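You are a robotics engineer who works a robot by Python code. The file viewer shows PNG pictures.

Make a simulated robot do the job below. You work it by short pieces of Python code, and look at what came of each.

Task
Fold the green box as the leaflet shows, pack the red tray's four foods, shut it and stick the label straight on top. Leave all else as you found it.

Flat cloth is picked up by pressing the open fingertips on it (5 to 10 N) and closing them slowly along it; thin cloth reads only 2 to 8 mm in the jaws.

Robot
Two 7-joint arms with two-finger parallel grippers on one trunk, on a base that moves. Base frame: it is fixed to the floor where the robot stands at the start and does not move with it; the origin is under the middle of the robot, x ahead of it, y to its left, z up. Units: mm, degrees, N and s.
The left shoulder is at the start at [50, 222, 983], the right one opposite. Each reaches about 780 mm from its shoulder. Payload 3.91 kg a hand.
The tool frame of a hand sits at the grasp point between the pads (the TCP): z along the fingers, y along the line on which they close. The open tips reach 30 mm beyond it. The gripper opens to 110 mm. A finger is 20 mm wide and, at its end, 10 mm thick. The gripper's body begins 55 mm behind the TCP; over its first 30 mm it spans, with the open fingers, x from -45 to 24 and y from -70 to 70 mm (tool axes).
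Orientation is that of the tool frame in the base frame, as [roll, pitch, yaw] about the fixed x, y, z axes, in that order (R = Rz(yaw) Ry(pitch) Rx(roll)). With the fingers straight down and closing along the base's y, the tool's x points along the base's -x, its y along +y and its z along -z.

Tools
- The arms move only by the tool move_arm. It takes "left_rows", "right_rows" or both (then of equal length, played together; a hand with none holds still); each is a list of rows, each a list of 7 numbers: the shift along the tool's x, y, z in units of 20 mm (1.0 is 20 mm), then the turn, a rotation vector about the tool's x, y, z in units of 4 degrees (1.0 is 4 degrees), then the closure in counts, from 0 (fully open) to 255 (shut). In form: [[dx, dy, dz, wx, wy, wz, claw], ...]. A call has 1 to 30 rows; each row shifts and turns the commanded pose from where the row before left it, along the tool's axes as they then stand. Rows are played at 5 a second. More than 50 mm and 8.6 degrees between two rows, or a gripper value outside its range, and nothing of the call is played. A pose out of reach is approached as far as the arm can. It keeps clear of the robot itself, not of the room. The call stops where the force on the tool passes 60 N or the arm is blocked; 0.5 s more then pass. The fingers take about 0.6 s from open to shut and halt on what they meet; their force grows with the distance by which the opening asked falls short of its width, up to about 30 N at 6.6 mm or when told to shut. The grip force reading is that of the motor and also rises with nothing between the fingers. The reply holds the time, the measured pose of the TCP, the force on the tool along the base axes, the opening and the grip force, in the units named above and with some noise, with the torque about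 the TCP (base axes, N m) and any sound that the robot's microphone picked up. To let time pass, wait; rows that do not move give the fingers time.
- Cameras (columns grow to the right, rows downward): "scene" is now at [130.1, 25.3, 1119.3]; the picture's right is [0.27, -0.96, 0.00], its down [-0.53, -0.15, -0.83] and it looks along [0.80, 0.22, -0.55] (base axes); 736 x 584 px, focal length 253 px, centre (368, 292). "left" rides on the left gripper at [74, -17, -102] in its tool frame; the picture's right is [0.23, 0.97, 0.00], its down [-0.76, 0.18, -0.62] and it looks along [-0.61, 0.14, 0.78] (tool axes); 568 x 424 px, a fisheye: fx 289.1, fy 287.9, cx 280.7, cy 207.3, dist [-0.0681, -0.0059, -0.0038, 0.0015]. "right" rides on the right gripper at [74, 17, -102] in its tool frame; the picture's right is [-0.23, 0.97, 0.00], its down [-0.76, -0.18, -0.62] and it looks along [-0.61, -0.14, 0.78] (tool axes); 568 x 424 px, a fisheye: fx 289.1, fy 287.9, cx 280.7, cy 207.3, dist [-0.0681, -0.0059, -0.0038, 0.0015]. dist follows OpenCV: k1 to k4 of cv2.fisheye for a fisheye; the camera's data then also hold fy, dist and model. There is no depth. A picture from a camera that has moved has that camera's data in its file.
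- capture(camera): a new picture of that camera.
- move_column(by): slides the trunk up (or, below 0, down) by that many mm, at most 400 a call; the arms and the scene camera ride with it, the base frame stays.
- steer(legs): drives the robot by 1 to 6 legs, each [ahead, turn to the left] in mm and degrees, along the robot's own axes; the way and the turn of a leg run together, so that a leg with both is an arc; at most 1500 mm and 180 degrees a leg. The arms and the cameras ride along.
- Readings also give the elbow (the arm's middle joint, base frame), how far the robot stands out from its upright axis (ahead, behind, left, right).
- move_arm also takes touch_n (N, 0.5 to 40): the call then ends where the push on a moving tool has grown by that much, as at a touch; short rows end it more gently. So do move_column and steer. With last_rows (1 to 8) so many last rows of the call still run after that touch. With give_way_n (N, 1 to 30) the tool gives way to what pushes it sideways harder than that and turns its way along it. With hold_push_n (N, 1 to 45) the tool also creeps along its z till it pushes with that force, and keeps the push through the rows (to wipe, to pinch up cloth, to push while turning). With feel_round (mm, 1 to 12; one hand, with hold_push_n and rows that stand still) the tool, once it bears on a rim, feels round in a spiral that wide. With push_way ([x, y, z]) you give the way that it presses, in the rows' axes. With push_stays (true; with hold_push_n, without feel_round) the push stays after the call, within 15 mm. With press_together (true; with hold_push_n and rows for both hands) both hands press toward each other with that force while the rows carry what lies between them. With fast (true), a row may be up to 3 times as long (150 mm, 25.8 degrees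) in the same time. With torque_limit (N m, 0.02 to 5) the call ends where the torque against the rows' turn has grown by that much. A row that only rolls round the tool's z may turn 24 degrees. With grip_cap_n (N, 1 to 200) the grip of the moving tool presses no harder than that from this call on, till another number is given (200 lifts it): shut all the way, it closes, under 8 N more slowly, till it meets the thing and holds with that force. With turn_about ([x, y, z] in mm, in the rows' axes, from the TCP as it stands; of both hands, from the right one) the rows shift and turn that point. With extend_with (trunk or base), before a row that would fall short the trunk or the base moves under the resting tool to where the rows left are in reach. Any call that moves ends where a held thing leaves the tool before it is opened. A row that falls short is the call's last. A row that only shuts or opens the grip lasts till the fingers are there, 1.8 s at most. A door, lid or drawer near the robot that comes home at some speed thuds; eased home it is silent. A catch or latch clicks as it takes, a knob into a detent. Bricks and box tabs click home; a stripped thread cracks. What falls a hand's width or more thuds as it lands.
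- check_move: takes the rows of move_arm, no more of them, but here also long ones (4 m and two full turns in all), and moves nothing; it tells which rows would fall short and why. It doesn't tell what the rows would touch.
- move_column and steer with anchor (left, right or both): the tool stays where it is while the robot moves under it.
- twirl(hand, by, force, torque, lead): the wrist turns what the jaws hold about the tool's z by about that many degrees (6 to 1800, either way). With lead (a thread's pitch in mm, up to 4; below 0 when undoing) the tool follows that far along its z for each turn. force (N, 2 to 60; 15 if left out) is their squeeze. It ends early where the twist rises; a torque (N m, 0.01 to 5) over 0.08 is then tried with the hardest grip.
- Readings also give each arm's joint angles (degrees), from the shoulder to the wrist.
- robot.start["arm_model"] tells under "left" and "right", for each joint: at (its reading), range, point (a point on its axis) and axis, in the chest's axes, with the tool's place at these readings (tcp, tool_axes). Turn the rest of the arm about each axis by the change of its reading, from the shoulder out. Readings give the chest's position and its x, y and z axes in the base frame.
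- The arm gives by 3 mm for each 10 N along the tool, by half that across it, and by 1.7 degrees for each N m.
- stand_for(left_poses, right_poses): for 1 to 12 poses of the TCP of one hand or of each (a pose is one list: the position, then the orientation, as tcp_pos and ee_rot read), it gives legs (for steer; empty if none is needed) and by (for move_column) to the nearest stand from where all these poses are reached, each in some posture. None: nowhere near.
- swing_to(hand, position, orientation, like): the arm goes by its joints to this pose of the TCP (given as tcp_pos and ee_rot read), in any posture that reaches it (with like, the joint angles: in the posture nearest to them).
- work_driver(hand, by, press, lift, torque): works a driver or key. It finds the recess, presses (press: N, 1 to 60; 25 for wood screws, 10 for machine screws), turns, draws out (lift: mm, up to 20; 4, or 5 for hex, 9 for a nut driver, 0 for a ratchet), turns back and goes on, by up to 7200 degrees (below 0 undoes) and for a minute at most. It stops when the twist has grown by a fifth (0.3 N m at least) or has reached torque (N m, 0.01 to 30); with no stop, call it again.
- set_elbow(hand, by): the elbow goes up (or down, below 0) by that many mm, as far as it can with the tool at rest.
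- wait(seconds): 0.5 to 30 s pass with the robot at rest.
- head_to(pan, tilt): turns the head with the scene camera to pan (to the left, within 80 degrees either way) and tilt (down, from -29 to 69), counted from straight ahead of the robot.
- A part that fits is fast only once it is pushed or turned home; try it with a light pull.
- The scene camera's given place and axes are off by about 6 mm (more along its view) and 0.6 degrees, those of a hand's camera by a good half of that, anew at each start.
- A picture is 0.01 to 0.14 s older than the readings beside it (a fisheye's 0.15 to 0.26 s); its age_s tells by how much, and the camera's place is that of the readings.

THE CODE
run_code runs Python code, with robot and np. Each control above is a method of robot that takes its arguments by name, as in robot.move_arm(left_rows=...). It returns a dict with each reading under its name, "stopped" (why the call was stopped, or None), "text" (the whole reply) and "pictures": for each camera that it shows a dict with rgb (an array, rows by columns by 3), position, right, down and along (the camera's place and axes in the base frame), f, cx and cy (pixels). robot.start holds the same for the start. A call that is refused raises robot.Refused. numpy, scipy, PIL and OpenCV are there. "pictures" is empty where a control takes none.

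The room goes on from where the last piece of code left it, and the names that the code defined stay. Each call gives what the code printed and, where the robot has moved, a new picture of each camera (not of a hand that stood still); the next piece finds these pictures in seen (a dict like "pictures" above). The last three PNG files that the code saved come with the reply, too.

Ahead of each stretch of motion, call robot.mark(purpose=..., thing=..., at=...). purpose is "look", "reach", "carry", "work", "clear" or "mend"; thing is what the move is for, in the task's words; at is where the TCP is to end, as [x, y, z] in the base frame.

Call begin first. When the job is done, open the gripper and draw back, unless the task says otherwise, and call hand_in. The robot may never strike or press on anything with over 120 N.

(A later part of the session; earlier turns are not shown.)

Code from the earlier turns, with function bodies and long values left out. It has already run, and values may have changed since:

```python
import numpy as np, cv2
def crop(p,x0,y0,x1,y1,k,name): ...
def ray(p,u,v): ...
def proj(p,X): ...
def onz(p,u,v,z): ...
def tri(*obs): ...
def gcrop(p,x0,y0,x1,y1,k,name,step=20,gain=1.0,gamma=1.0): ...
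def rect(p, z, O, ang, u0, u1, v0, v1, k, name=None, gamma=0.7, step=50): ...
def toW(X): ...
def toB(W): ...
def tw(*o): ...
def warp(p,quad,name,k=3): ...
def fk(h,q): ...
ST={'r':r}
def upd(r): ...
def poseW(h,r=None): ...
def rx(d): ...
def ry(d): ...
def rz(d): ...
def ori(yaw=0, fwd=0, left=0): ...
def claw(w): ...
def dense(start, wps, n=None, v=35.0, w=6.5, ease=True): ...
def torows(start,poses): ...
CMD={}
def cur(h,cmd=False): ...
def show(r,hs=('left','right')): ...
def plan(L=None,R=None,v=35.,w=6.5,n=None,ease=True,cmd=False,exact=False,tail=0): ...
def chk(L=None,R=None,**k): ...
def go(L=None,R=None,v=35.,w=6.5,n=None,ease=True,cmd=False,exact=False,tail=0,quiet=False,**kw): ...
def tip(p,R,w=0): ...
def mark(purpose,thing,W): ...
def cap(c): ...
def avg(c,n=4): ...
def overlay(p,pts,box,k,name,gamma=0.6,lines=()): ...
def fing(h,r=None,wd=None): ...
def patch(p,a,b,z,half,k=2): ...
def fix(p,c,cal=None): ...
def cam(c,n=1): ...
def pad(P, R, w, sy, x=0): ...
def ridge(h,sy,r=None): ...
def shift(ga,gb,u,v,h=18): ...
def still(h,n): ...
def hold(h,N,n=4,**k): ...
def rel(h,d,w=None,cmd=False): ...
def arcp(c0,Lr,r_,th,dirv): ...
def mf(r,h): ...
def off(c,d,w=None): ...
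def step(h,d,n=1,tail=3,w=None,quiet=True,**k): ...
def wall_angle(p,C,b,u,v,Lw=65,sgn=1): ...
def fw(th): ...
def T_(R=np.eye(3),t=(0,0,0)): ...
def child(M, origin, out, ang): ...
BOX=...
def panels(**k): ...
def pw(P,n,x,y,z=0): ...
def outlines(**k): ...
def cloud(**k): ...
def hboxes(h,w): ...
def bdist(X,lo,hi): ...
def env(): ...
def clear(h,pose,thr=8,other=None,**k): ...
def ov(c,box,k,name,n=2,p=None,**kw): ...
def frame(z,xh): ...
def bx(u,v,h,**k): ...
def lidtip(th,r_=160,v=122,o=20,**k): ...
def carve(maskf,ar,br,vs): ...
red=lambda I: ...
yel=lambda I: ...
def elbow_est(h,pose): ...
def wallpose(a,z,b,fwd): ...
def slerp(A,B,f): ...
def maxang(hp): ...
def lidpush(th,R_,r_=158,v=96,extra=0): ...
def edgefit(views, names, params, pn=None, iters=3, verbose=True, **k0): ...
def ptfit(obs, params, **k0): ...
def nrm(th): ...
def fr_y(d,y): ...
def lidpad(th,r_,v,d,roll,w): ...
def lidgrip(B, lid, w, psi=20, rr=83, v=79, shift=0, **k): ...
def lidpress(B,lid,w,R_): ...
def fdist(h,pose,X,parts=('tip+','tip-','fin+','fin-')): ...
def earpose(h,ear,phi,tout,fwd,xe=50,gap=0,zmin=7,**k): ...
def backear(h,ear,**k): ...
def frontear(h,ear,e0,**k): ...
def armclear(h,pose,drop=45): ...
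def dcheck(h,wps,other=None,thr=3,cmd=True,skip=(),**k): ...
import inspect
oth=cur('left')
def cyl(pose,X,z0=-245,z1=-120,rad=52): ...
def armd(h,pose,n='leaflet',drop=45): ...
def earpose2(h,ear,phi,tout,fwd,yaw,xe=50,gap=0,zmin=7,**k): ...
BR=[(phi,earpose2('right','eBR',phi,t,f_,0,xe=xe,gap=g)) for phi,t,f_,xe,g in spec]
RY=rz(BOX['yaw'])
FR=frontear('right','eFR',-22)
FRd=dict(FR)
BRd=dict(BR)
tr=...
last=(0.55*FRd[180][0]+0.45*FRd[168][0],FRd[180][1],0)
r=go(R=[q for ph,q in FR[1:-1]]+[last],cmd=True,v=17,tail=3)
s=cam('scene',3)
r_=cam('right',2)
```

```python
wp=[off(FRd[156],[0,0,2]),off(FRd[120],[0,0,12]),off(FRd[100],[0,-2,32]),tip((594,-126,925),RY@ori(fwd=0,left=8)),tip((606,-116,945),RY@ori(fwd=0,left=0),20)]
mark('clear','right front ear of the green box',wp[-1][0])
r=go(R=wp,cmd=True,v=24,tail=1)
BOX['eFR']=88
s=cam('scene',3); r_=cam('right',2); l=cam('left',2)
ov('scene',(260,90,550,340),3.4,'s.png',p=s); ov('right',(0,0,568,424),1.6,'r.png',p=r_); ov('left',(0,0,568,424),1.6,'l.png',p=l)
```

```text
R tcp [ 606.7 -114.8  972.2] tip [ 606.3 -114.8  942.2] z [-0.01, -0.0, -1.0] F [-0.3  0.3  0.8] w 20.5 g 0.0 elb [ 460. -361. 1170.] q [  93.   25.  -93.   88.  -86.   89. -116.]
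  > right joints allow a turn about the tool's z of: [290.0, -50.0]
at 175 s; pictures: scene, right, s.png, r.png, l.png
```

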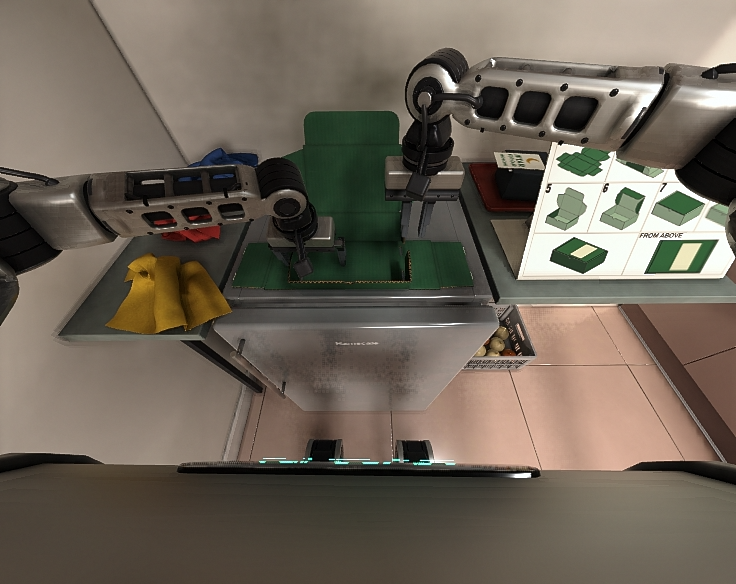

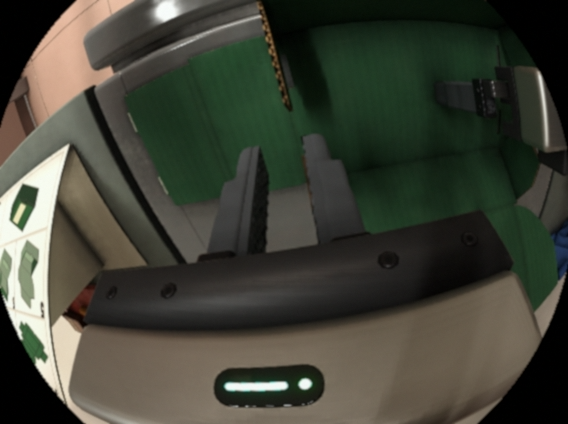

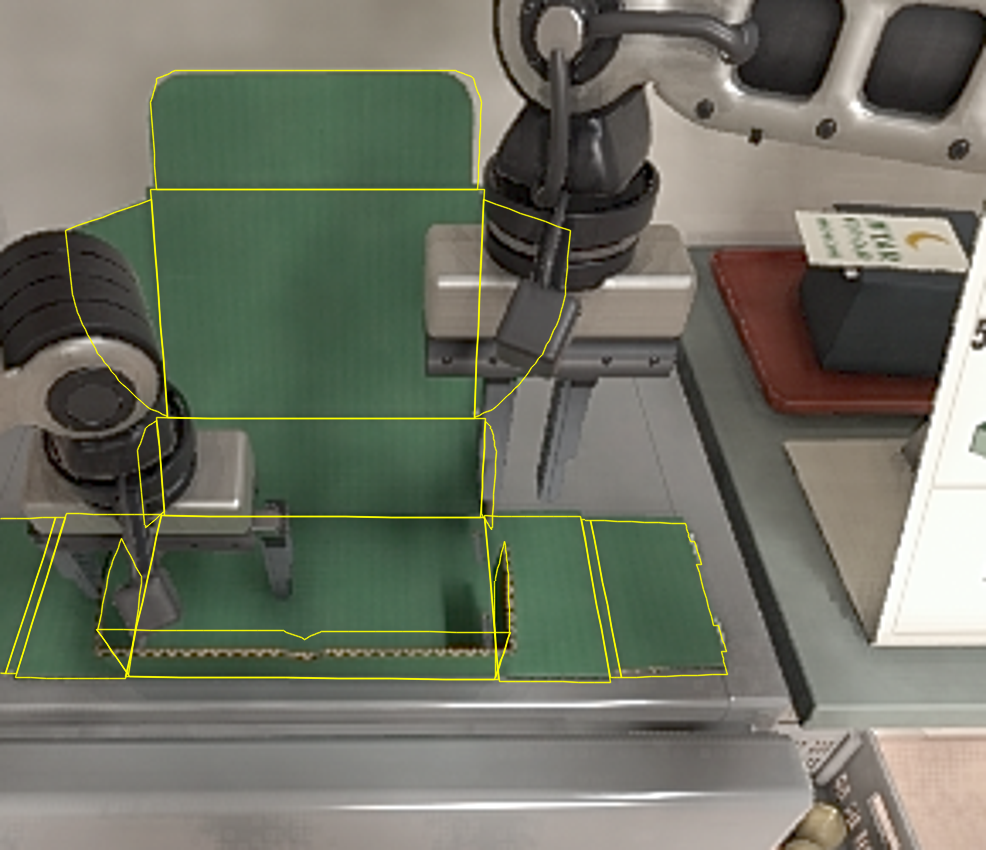

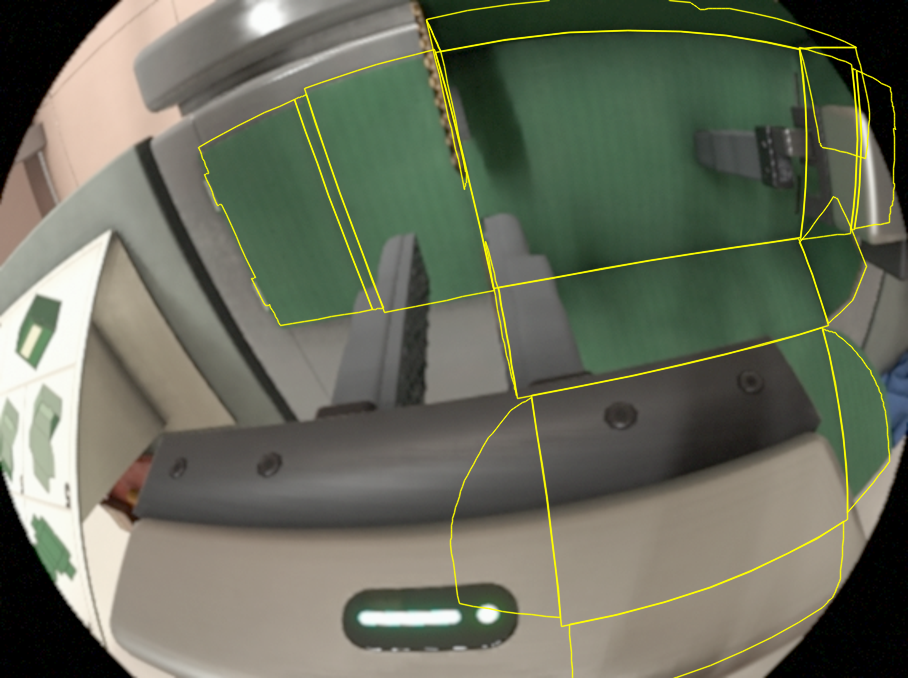

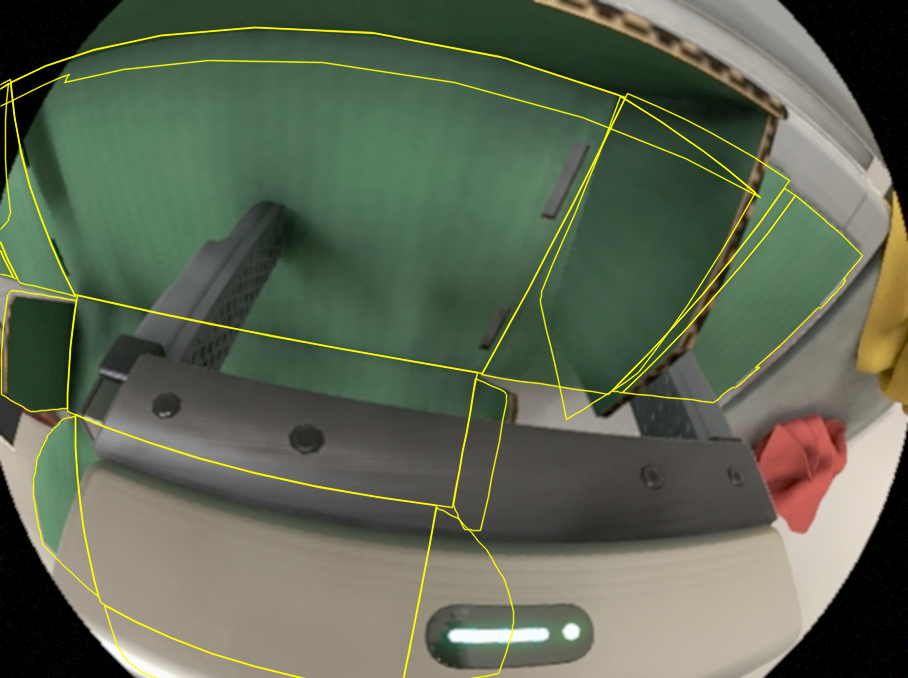

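```python
gcrop(r_,230,0,350,180,5,'r.png',step=10,gamma=0.6); gcrop(s,370,200,440,300,9,'s.png',step=10,gamma=0.6); gcrop(l,0,150,90,290,6,'l.png',step=10,gamma=0.6)
f=ptfit([(s,'F',65,-109.5,288.3,281.5),(s,'F',65,109.5,410.8,281.7),(l,'F',65,-109.5,487.5,71),(r_,'eFR',65,-50,288,108)],['F','eFR'])
print(panels()['eFR'][1])
```

```text
{'F': 64.9, 'eFR': 89.6} res [-1.2, -0.1, -1.2, 0.6, 3.0, 1.6, -0.4, -8.4]
[[  0.   -3. ]
 [ 62.   -3. ]
 [ 65.   -6. ]
 [ 65.  -50. ]
 [ 38.  -61. ]
 [  0.  -63.5]]
at 175 s; pictures: r.png, s.png, l.png
```

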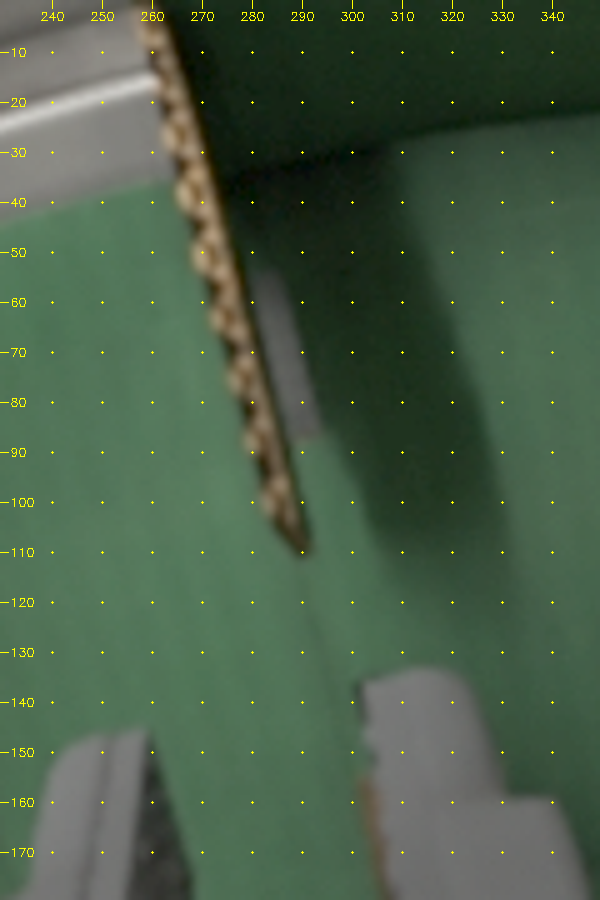

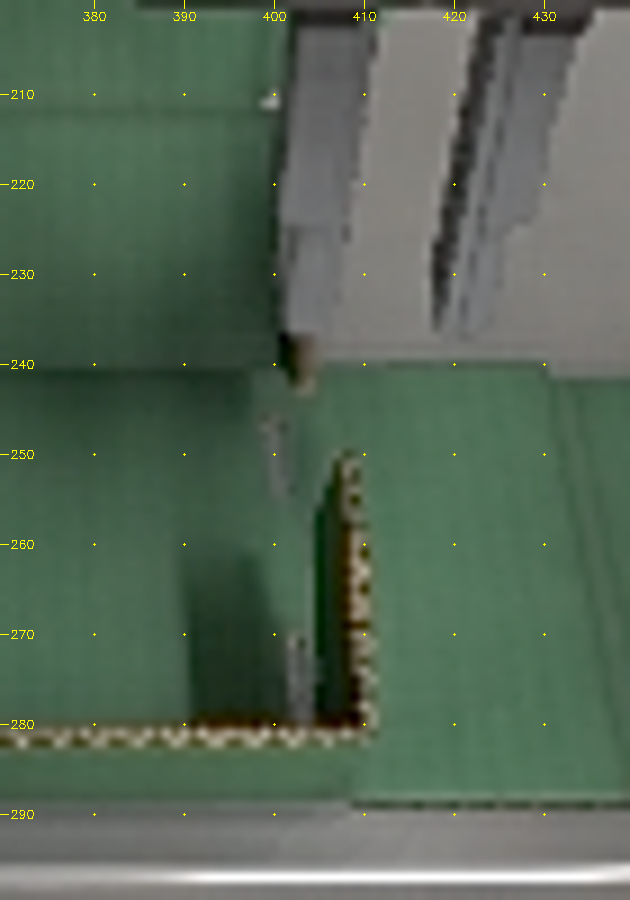

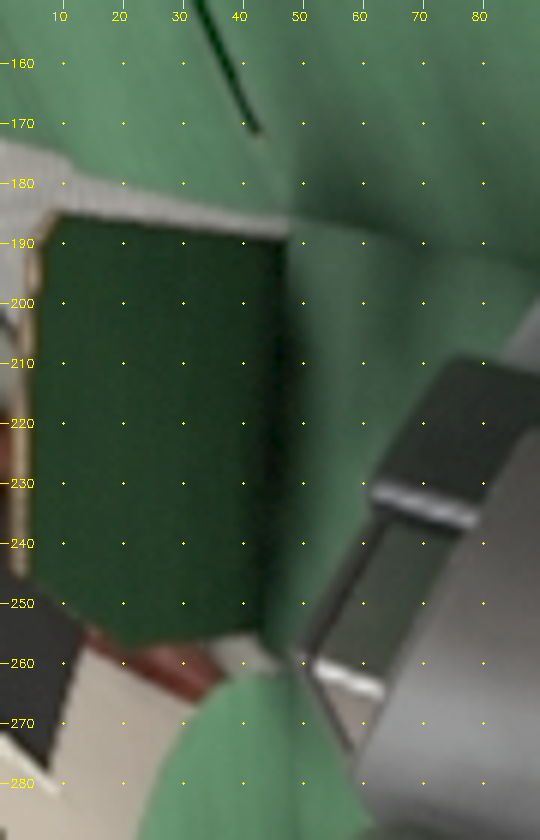

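```python
BOX['F']=65; BOX['eFR']=89.5; BOX['eBR']=91
Rv=RY@ori()
def earpress(F):
    P=panels(F=F); c=pw(P,'eFR',57,-53); X=cloud(F=F)['eFR']; m=np.abs(X[:,0]-c[0])<8
    return tip((c[0],c[1],X[m,2].max()),Rv,0)
EP=[earpress(F) for F in (65,72,79,85,91.5)]
for q in EP: print(np.round(q[0]+30*q[1][:,2],1))
wp=[off(EP[0],[2,0,9])]+EP[:-1]+[off(EP[-1],[0,0,-1.5])]
mark('work','front wall of the green box',wp[-1][0])
r=go(R=wp,cmd=True,v=9,tail=3)
print(mf(r,'right'))
s=cam('scene',3); r_=cam('right',2); l=cam('left',2)
ov('scene',(260,90,550,340),3.4,'s.png',p=s,F=90); ov('right',(0,0,568,424),1.6,'r.png',p=r_,F=90); ov('left',(0,0,568,424),1.6,'l.png',p=l,F=90)
```

```text
[ 573.1 -107.6  923.6]
[ 581.7 -107.7  919.7]
[ 589.7 -107.7  915.3]
[ 596.  -107.8  910.8]
[ 602.2 -107.9  905.1]
R tcp [ 606.2 -107.1  935.7] tip [ 606.1 -107.1  905.7] z [-0.01, 0.0, -1.0] F [7.  0.  7.6] w 0.0 g 23.2 elb [ 465. -355. 1150.] q [  90.   24.  -95.   88.  -90.   85. -115.]
  > right joints allow a turn about the tool's z of: [290.0, -50.0]
[6.2 0.2 8. ]
at 178 s; pictures: scene, right, s.png, r.png, l.png
```

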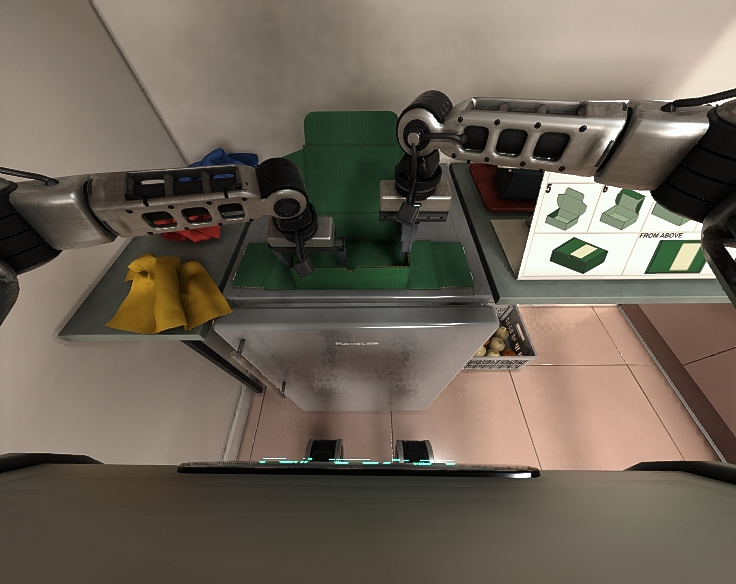

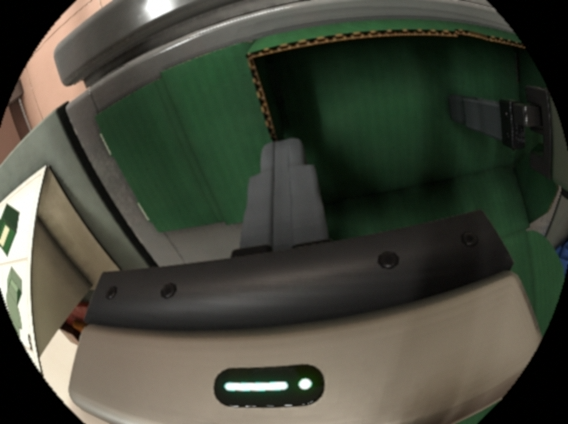

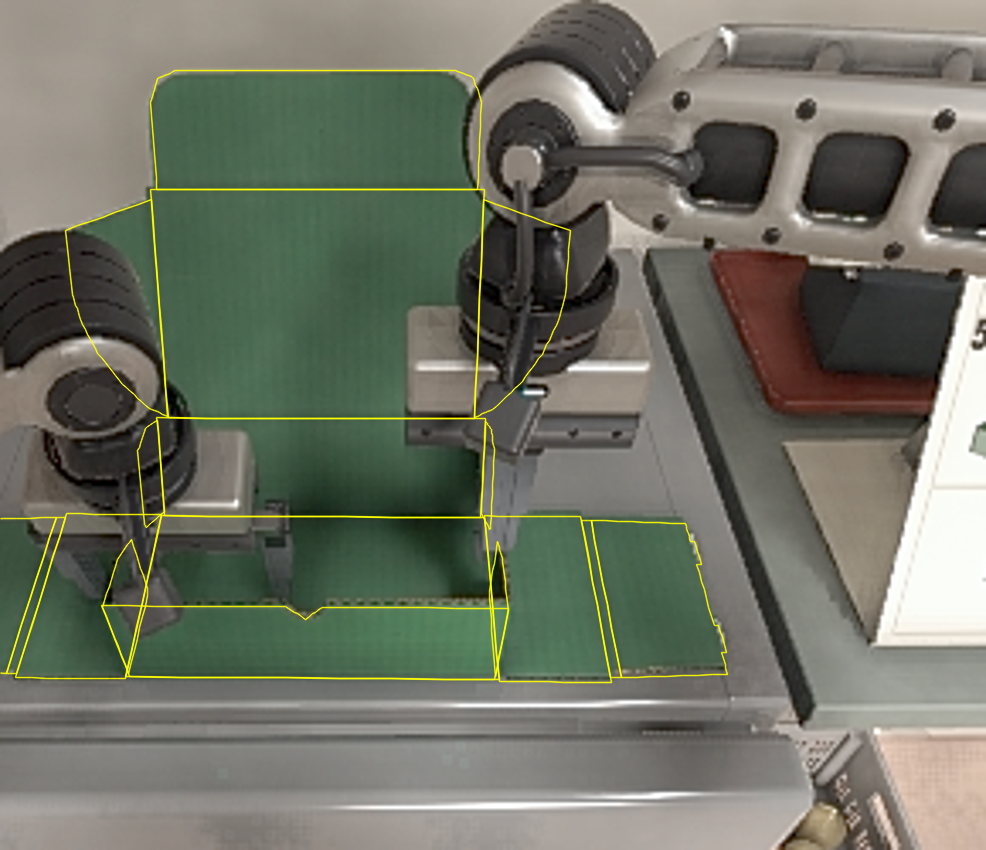

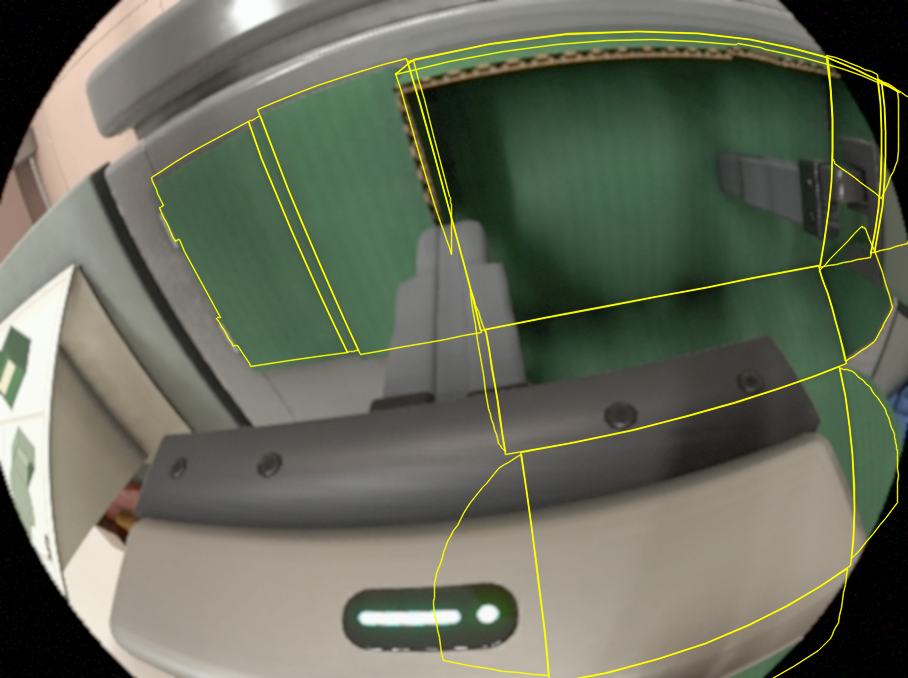

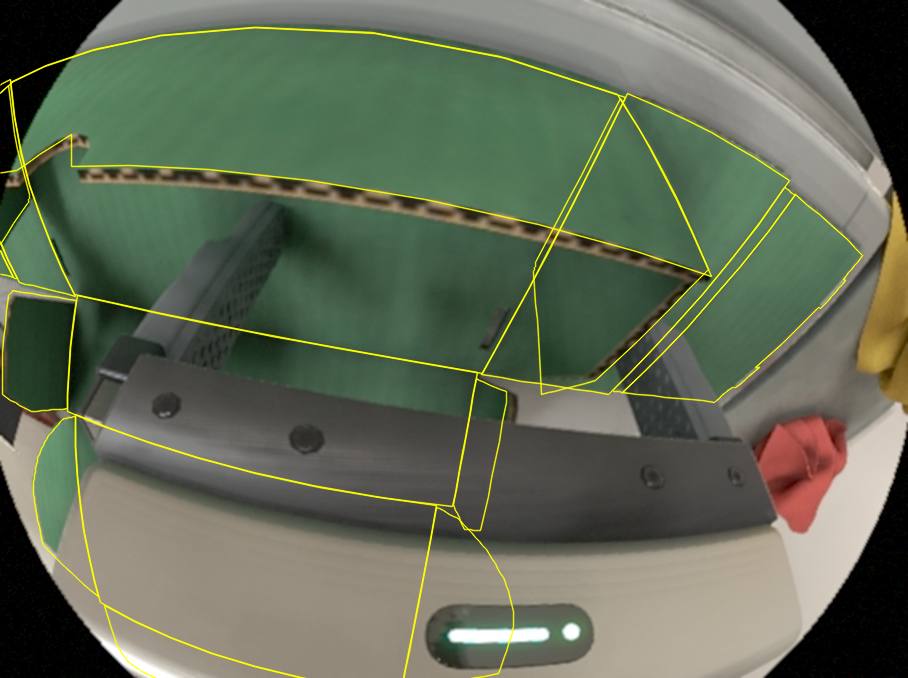

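```python
def rot_about(pose,R,c): return (c+R@(pose[0]-c),R@pose[1],pose[2])
def boxpose(p,R): RY_=rz(BOX['yaw']); return (bx(*p),RY_@R)
def hg(B,w,rho=0,back=0,u=32,h=8):
    RY_=rz(BOX['yaw']); q=tip(bx(u,-109.5,h),RY_@ori(fwd=22),w); q=(q[0]-back*q[1][:,2],q[1],w)
    q=rot_about(q,RY_@ry(90-B)@RY_.T,bx(69,0,0))
    return rot_about(q,RY_@rx(rho)@RY_.T,bx(0,-112,-1.5))
BOX['F']=82
G0=hg(56,30,back=62)
print(np.round(G0[0]+30*G0[1][:,2]),G0[1][:,2],clear('right',G0,other=cur('left')),'|',clear('right',hg(56,30),other=cur('left')),'|',clear('right',hg(91,3),other=cur('left'),B=91,F=85))
wp=[off(EP[3],[0,0,0]),off(EP[2],[1,0,2]),tip((604,-108,930),RY@ori(fwd=-2),8),tip((640,-109,946),RY@ori(fwd=-8),24),G0]
dcheck('right',wp[2:],other=cur('left'),skip=('eFR',)); chk(R=wp+[hg(56,30)],cmd=True)
mark('reach','right back ear of the green box',hg(56,30)[0])
go(R=wp[:2],cmd=True,v=6,ease=False,quiet=True)
r=go(R=wp[2:],cmd=True,v=20,tail=1)
s=cam('scene',3); r_=cam('right',2); l=cam('left',2)
ov('scene',(260,90,550,340),3.4,'s.png',p=s); ov('right',(0,0,568,424),1.6,'r.png',p=r_); ov('left',(0,0,568,424),1.6,'l.png',p=l)
```

```text
[ 669. -108.  939.] [-0.2  0.  -1. ]  |  | tip+/base 3; tip-/base 3; tip+/eBR 2; tip-/eBR 3; fin+/eBR 2; fin-/eBR 3; tip+/oR 6; tip-/oR 4; tip+/table 5; tip-/table 5
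dcheck right []
check(6): every row is in reach
R tcp [ 676.  -108.   965.9] tip [ 669.3 -107.8  936.7] z [-0.22, 0.01, -0.97] F [ 0.3 -0.2 -0.2] w 29.8 g 0.2 elb [ 482. -275. 1156.] q [  90.    7.  -92.   46.  -80.   99. -140.]
  > right joints allow a turn about the tool's z of: [320.0, -30.0]
at 181 s; pictures: scene, right, s.png, r.png, l.png
```

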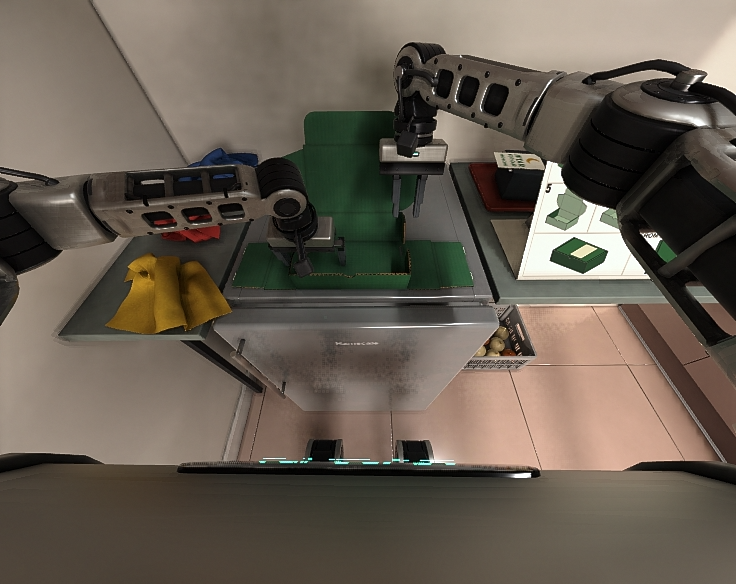

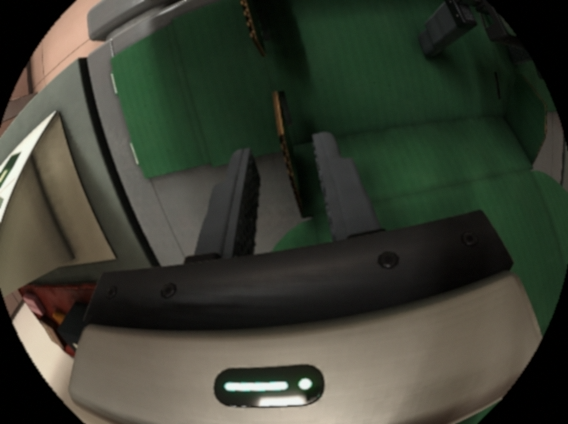

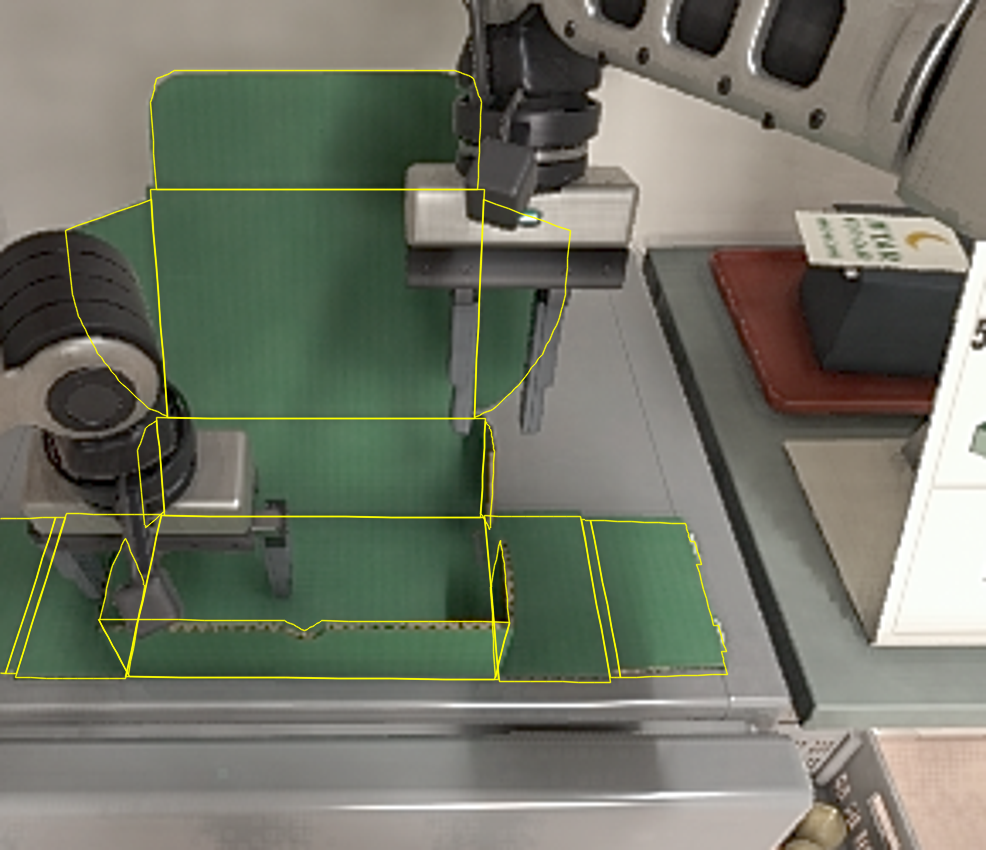

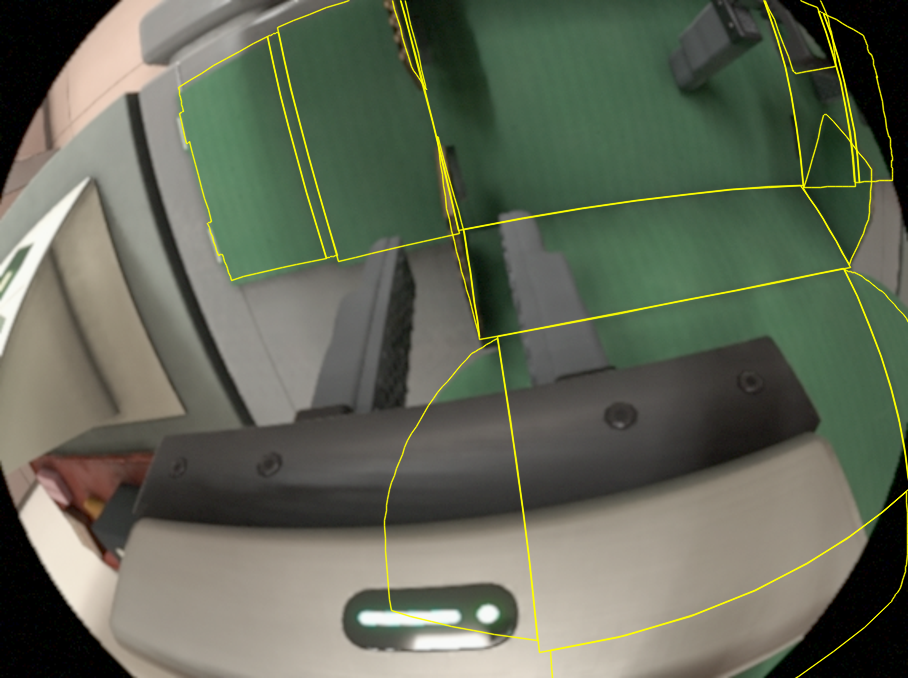

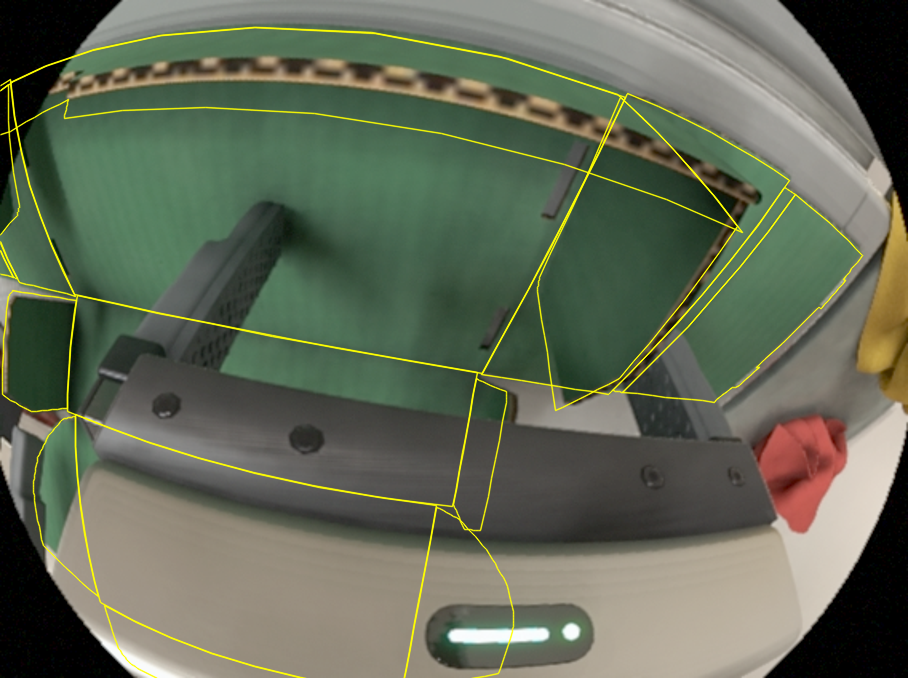

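```python
BOX['F']=77.5; BOX['b']=1.2
mark('reach','right back ear of the green box',hg(56,30)[0])
r=go(R=[hg(56,20,back=25),hg(56,14)],cmd=True,v=18,quiet=True)
r=go(R=[hg(56,0)],cmd=True,n=1,tail=1)
print(mf(r,'right'),mf(r,'left'))
mark('work','back wall of the green box',hg(90,0)[0])
r=go(R=[hg(B,0) for B in (64,72,80,86,90)],cmd=True,v=14,w=5,tail=3)
print(mf(r,'right'),np.round(toW(r['right_moment']),2),mf(r,'left'))
BOX['B']=90
s=cam('scene',3); r_=cam('right',2); l=cam('left',2)
ov('scene',(230,50,550,340),3.2,'s.png',p=s); ov('right',(0,0,568,424),1.6,'r.png',p=r_); ov('left',(0,0,568,424),1.6,'l.png',p=l)
```

```text
R tcp [ 662.3 -108.4  905.8] tip [ 655.8 -108.4  876.5] z [-0.22, -0.0, -0.98] F [ 1.7 -0.9 -0.3] w 2.5 g 30.3 elb [ 481. -284. 1124.] q [  85.    9.  -94.   51.  -82.   92. -138.]
  > right joints allow a turn about the tool's z of: [310.0, -30.0]
[ 1.1 -0.4  0. ] [-5.7  3.9 24.6]
R tcp [ 635.1 -108.2  883.3] tip [ 645.6 -108.4  855.2] z [0.35, -0.01, -0.94] F [ 4.2 -3.6 -0.1] w 2.3 g 29.9 elb [ 464. -362. 1136.] q [  88.   25. -104.   96. -113.   70. -102.]
  > right joints allow a turn about the tool's z of: [310.0, -80.0]
[ 4.5 -2.8  0. ] [-0.   0.5 -0.1] [-5.5  2.9 24.4]
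at 186 s; pictures: scene, right, s.png, r.png, l.png
```

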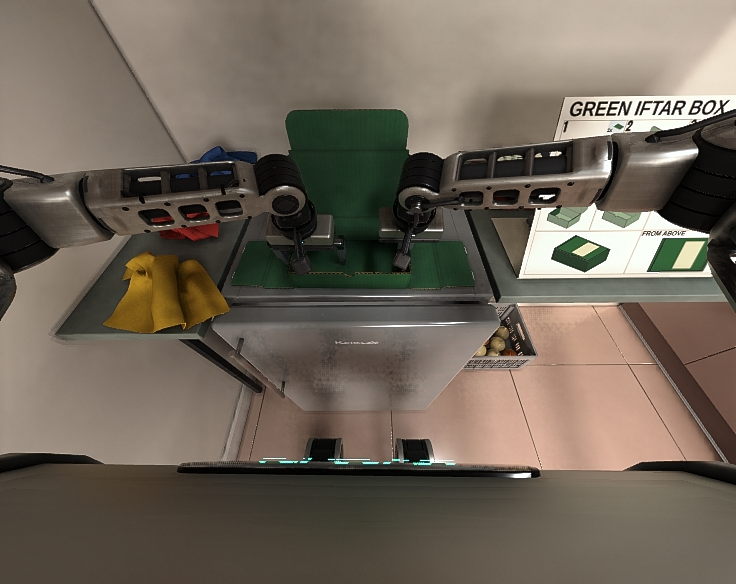

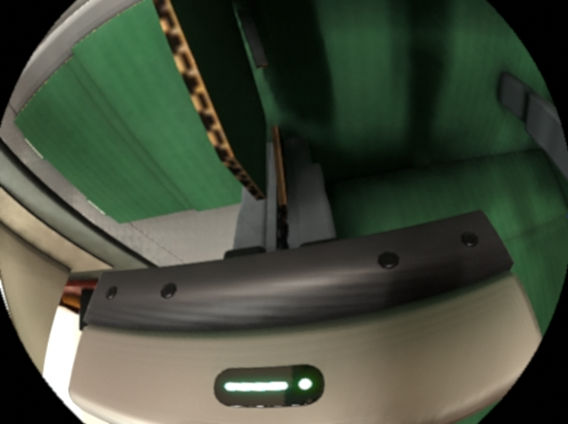

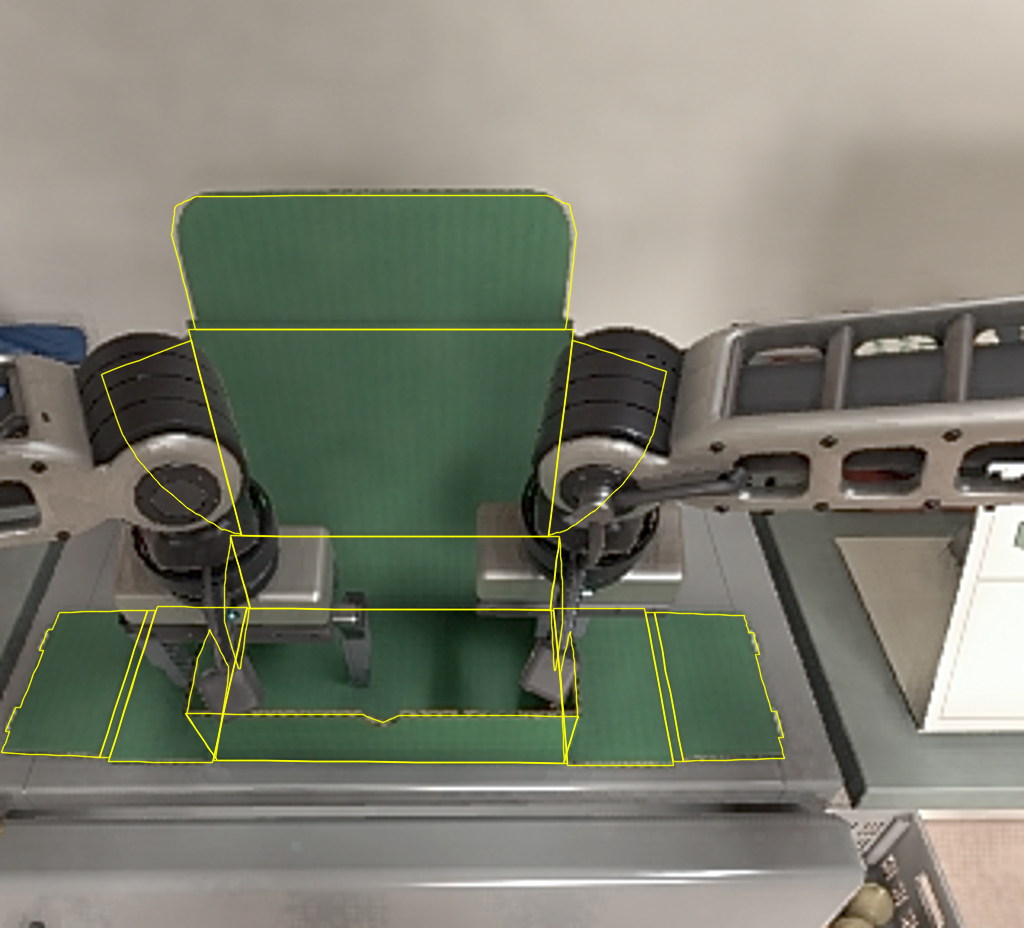

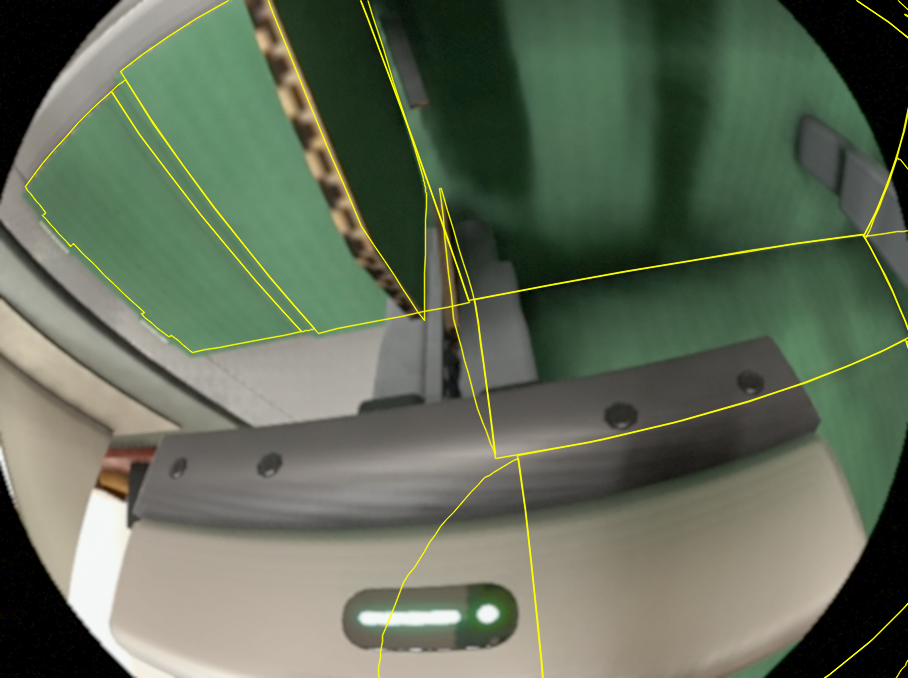

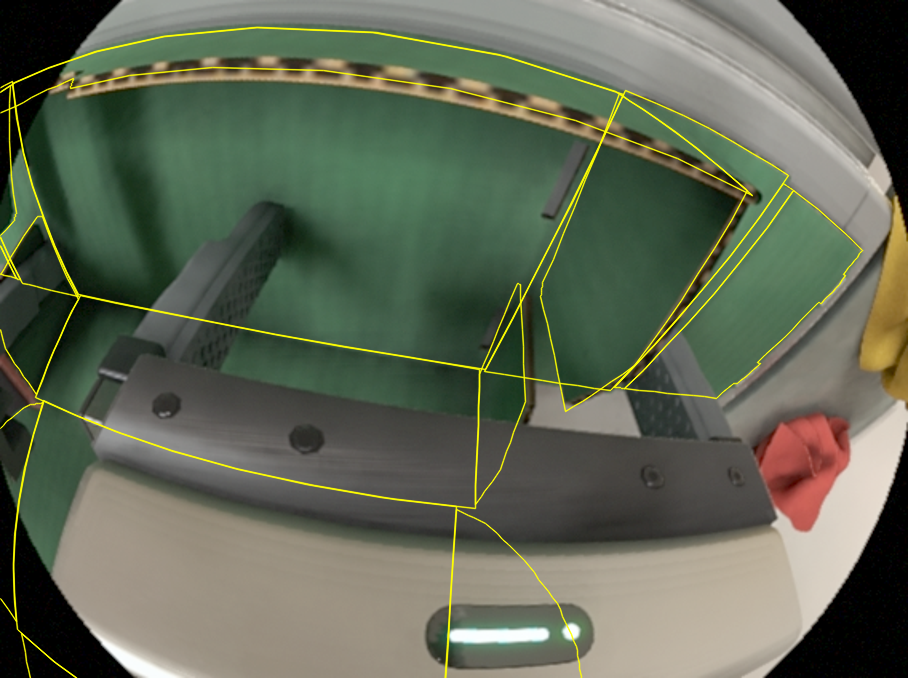

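```python
src=inspect.getsource(panels).replace("M=T_(rz(s['yaw']),(s['a'],s['b'],s['z']))@","M=T_(rz(s['yaw']),(s['a'],s['b'],s['z']))@T_(t=(0,s['rv'],-1.5))@T_(rx(s['roll']))@T_(t=(0,-s['rv'],1.5))@")
exec(src); BOX['roll']=0; BOX['rv']=-112
def hboxes(h,w):
    cy=-19 if h=='left' else 19; e=w/2+1.3
    return {'tip+':((-10,e,13),(10,e+9.5,30)),'tip-':((-10,-e-9.5,13),(10,-e,30)),'fin+':((-10,e,-55),(10,e+14.5,13)),'fin-':((-10,-e-14.5,-55),(10,-e,13)),
            'body':((-45,-68,-85),(24,68,-55)),'hous':((-34,-67,-120),(34,67,-85)),'cam':((55,cy-27,-145),(112,cy+27,-85)),'wrist':((-52,-52,-245),(52,52,-120))}
def sidestate(S_,phi,psi,rho=0):
    s1=min(psi,95); return {'o'+S_:phi,'s'+S_:s1 if psi<170 else 90,'i'+S_:psi-(s1 if psi<170 else 90),'roll':rho}
def sidepose(h,phi,psi,t,w,rho=0,r=45,L=None,u=-6,fwd=5,gap=0):
    S_='L' if h=='left' else 'R'; sg=1 if h=='left' else -1; k=sidestate(S_,phi,psi,rho); P=panels(**k); X=cloud(**k)['i'+S_]
    R_=rz(BOX['yaw'])@ori(fwd=fwd,left=-sg*t); d=R_[:,2]; nb=-sg*R_[:,1]; M=P['i'+S_][0]
    yy=u*(1 if M[0,1]>0 else -1); inner=('tip-','fin-') if sg>0 else ('tip+','fin+')
    if L is not None:
        c=pw(P,'i'+S_,64,yy)+L*d-nb*(w/2+6); n=-nb
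    else:
        c=pw(P,'i'+S_,r,yy)-nb*(w/2+(10 if psi<70 else 6 if psi<95 else 1.3)); n=-M[:3,2]
    for o in np.arange(40,-10,-0.25):
        pose=tip(c+o*n,R_,w)
        if fdist(h,pose,X,inner)<1.5+gap: break
    return pose,k
SW=[sidepose('left',0,0,32,0,16,L=30,gap=1),sidepose('left',12,0,32,0,12,L=30),sidepose('left',25,0,32,0,8,L=30),sidepose('left',38,0,31,0,4,L=30),sidepose('left',52,0,29,8,0,L=30),
    sidepose('left',65,0,26,24,r=36),sidepose('left',78,0,22,42,r=38),sidepose('left',90,0,19,58,r=42)]
RO=[sidepose('left',90,ps_,t,w,r=r__) for ps_,t,w,r__ in ((15,17,66,46),(30,16,68,48),(45,15,68,48),(60,14,68,48),(75,12,66,47),(90,10,62,46))]
for q,k in SW+RO:
    print(k,np.round(q[0]+30*q[1][:,2]),q[2],clear('left',q,thr=6,other=hg(90,0,k['roll']),**k),'|',armclear('left',q),elbow_est('left',q))
pm,Rm=poseW('left'); CMD['left']=(pm-[0,0,14],Rm,110); c0=CMD['left']
PRE=off(SW[0][0],[0,35,0])
preL=[off(c0,[0,0,45],110),off(c0,[-2,6,88],100),tip((610,170,945),RY@ori(fwd=10,left=-12),50),tip((609,245,932),RY@ori(fwd=6,left=-26),8),PRE]
dcheck('left',preL,other=cur('right')); chk(L=preL+[q for q,_ in SW+RO],cmd=True)
print(chk(R=[hg(90,0,8),hg(90,0,16)],cmd=True), clear('right',hg(90,0,16),roll=16,oR=16),armclear('right',hg(90,0,16)))
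```

```text
{'oL': 0, 'sL': 0, 'iL': 0, 'roll': 16} [613. 235. 915.] 0 fin-/iL 2 | arm/wall 5 (array([ 325.,  452., 1124.]), 443)
{'oL': 12, 'sL': 0, 'iL': 0, 'roll': 12} [613. 232. 919.] 0 fin-/iL 1 | arm/wall 5 (array([ 326.,  452., 1126.]), 442)
{'oL': 25, 'sL': 0, 'iL': 0, 'roll': 8} [613. 225. 922.] 0 fin-/iL 1 | arm/wall 6 (array([ 328.,  451., 1128.]), 439)
{'oL': 38, 'sL': 0, 'iL': 0, 'roll': 4} [613. 214. 924.] 0 fin-/iL 1 | arm/wall 8 (array([ 333.,  448., 1130.]), 434)
{'oL': 52, 'sL': 0, 'iL': 0, 'roll': 0} [613. 202. 923.] 8 fin-/iL 1 | arm/wall 12 (array([ 340.,  444., 1131.]), 428)
{'oL': 65, 'sL': 0, 'iL': 0, 'roll': 0} [610. 185. 937.] 24 tip-/iL 6; fin-/iL 1 |  (array([ 349.,  439., 1141.]), 417)
{'oL': 78, 'sL': 0, 'iL': 0, 'roll': 0} [610. 169. 947.] 42 tip-/iL 3; fin-/iL 1 |  (array([ 364.,  429., 1150.]), 411)
{'oL': 90, 'sL': 0, 'iL': 0, 'roll': 0} [610. 152. 953.] 58 tip-/iL 1; fin-/iL 3 |  (array([ 377.,  418., 1155.]), 408)
{'oL': 90, 'sL': 15, 'iL': 0, 'roll': 0} [609. 143. 956.] 66 tip-/iL 1; fin-/iL 6 |  (array([ 386.,  410., 1158.]), 407)
{'oL': 90, 'sL': 30, 'iL': 0, 'roll': 0} [609. 130. 954.] 68 tip-/iL 1 |  (array([ 394.,  402., 1157.]), 406)
{'oL': 90, 'sL': 45, 'iL': 0, 'roll': 0} [609. 119. 946.] 68 tip-/iL 1 |  (array([ 402.,  394., 1153.]), 406)
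{'oL': 90, 'sL': 60, 'iL': 0, 'roll': 0} [609. 110. 936.] 68 tip-/iL 1 |  (array([ 409.,  387., 1149.]), 406)
{'oL': 90, 'sL': 75, 'iL': 0, 'roll': 0} [609. 100. 926.] 66 tip-/iL 1 |  (array([ 417.,  377., 1144.]), 408)
{'oL': 90, 'sL': 90, 'iL': 0, 'roll': 0} [609.  97. 914.] 62 tip-/iL 1 |  (array([ 422.,  370., 1139.]), 409)
dcheck left ['0/31 tip-/base -4; body/eFL 1; tip+/oL -3; tip+/table -3; tip-/table -3', '1/31 tip-/base 0; tip+/oL -0; tip+/table 2; tip-/table 1', '22/31 arm/wall 11', '23/31 arm/wall 8', '24/31 arm/wall 6', '25/31 arm/wall 5', '26/31 arm/wall 2', '27/31 arm/wall 1', '28/31 arm/wall -0', '29/31 arm/wall -1', '30/31 arm/wall -1']
check(16): every row is in reach
check(4): every row is in reach
every row is in reach tip+/base 4; tip-/base 4; tip+/eBR 0; tip-/eBR 2; fin+/eBR 0; fin-/eBR 2; tip+/oR 6; tip-/oR 3; tip+/table 7; tip-/table 4
at 186 s; pictures: scene
```

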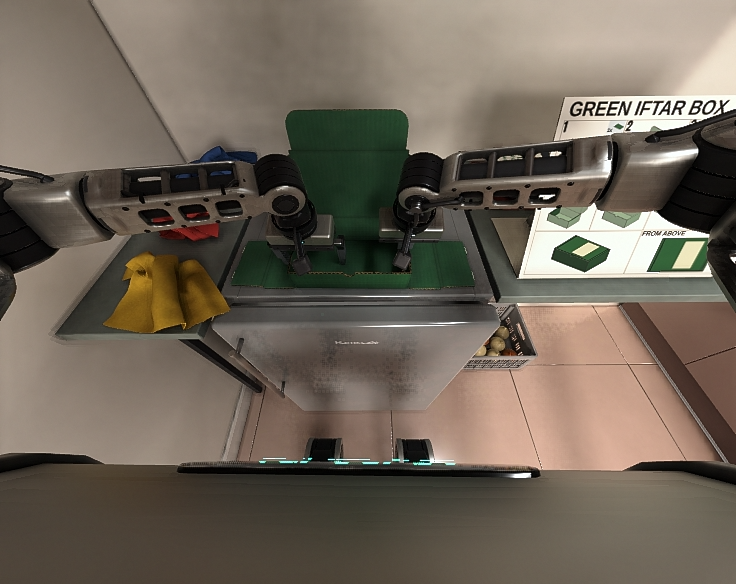

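```python
RHO=26
sw=[(RHO,0,20,0),(21,14,20,0),(16,28,19,0),(11,43,18,0),(5,58,17,10)]
SW=[sidepose('left',ph,0,t,w,rho,L=34,gap=1 if ph==0 else 0) for rho,ph,t,w in sw]+[sidepose('left',74,0,17,34,r=38),sidepose('left',90,0,17,58,r=42)]
PRE=tip(SW[0][0][0]+30*SW[0][0][1][:,2]+[0,34,0],RY@ori(fwd=5,left=-4),0)
for q,k in [(PRE,SW[0][1])]+SW:
    print(k,np.round(q[0]+30*q[1][:,2]),q[2],clear('left',q,thr=8,other=hg(90,0,k['roll']),**k),'|',armclear('left',q),elbow_est('left',q))
for rho in (0,8,14,20,26): print(rho,clear('left',PRE,thr=12,roll=rho))
preL=[off(c0,[0,0,45],110),off(c0,[-2,6,92],100),tip((610,175,962),RY@ori(fwd=9,left=-2),45),PRE]
dcheck('left',preL,other=cur('right')); chk(L=preL+[q for q,_ in SW+RO],cmd=True)
print(chk(R=[hg(90,0,13),hg(90,0,RHO)],cmd=True), clear('right',hg(90,0,RHO),roll=RHO,oR=RHO),armclear('right',hg(90,0,RHO)))
print(elbow_est('left',cur('left')),toW(ST['r']['left_elbow']))
```

```text
{'oL': 0, 'sL': 0, 'iL': 0, 'roll': 26} [613. 253. 971.] 0  |  (array([ 357.,  432., 1170.]), 418)
{'oL': 0, 'sL': 0, 'iL': 0, 'roll': 26} [613. 219. 971.] 0 fin-/iL 2 |  (array([ 346.,  440., 1163.]), 424)
{'oL': 14, 'sL': 0, 'iL': 0, 'roll': 21} [613. 215. 972.] 0 fin-/iL 1 |  (array([ 348.,  439., 1164.]), 423)
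{'oL': 28, 'sL': 0, 'iL': 0, 'roll': 16} [613. 208. 970.] 0 fin-/iL 1 |  (array([ 352.,  436., 1164.]), 420)
{'oL': 43, 'sL': 0, 'iL': 0, 'roll': 11} [613. 195. 967.] 0 fin-/iL 1 |  (array([ 360.,  431., 1163.]), 417)
{'oL': 58, 'sL': 0, 'iL': 0, 'roll': 5} [613. 186. 954.] 10 fin-/iL 1 |  (array([ 366.,  427., 1156.]), 414)
{'oL': 74, 'sL': 0, 'iL': 0, 'roll': 0} [610. 176. 948.] 34 tip-/iL 6; fin-/iL 1 |  (array([ 369.,  425., 1153.]), 409)
{'oL': 90, 'sL': 0, 'iL': 0, 'roll': 0} [610. 153. 955.] 58 tip-/iL 1; fin-/iL 2 |  (array([ 381.,  415., 1157.]), 407)
0 
8 
14 
20 
26 
dcheck left ['0/28 tip-/base -4; body/eFL 1; tip+/oL -3; tip+/table -3; tip-/table -3', '1/28 tip-/base 0; tip+/oL -0; tip+/table 2; tip-/table 1']
check(16): every row is in reach
check(5): every row is in reach
every row is in reach tip+/base 4; tip-/base 4; tip+/eBR 0; tip-/eBR 2; fin+/eBR 0; fin-/eBR 2; tip+/oR 6; tip-/oR 2; tip+/table 8; tip-/table 3 
(array([ 437.,  344., 1106.]), 396) [ 438.2  345.5 1102. ]
at 186 s; pictures: scene
```

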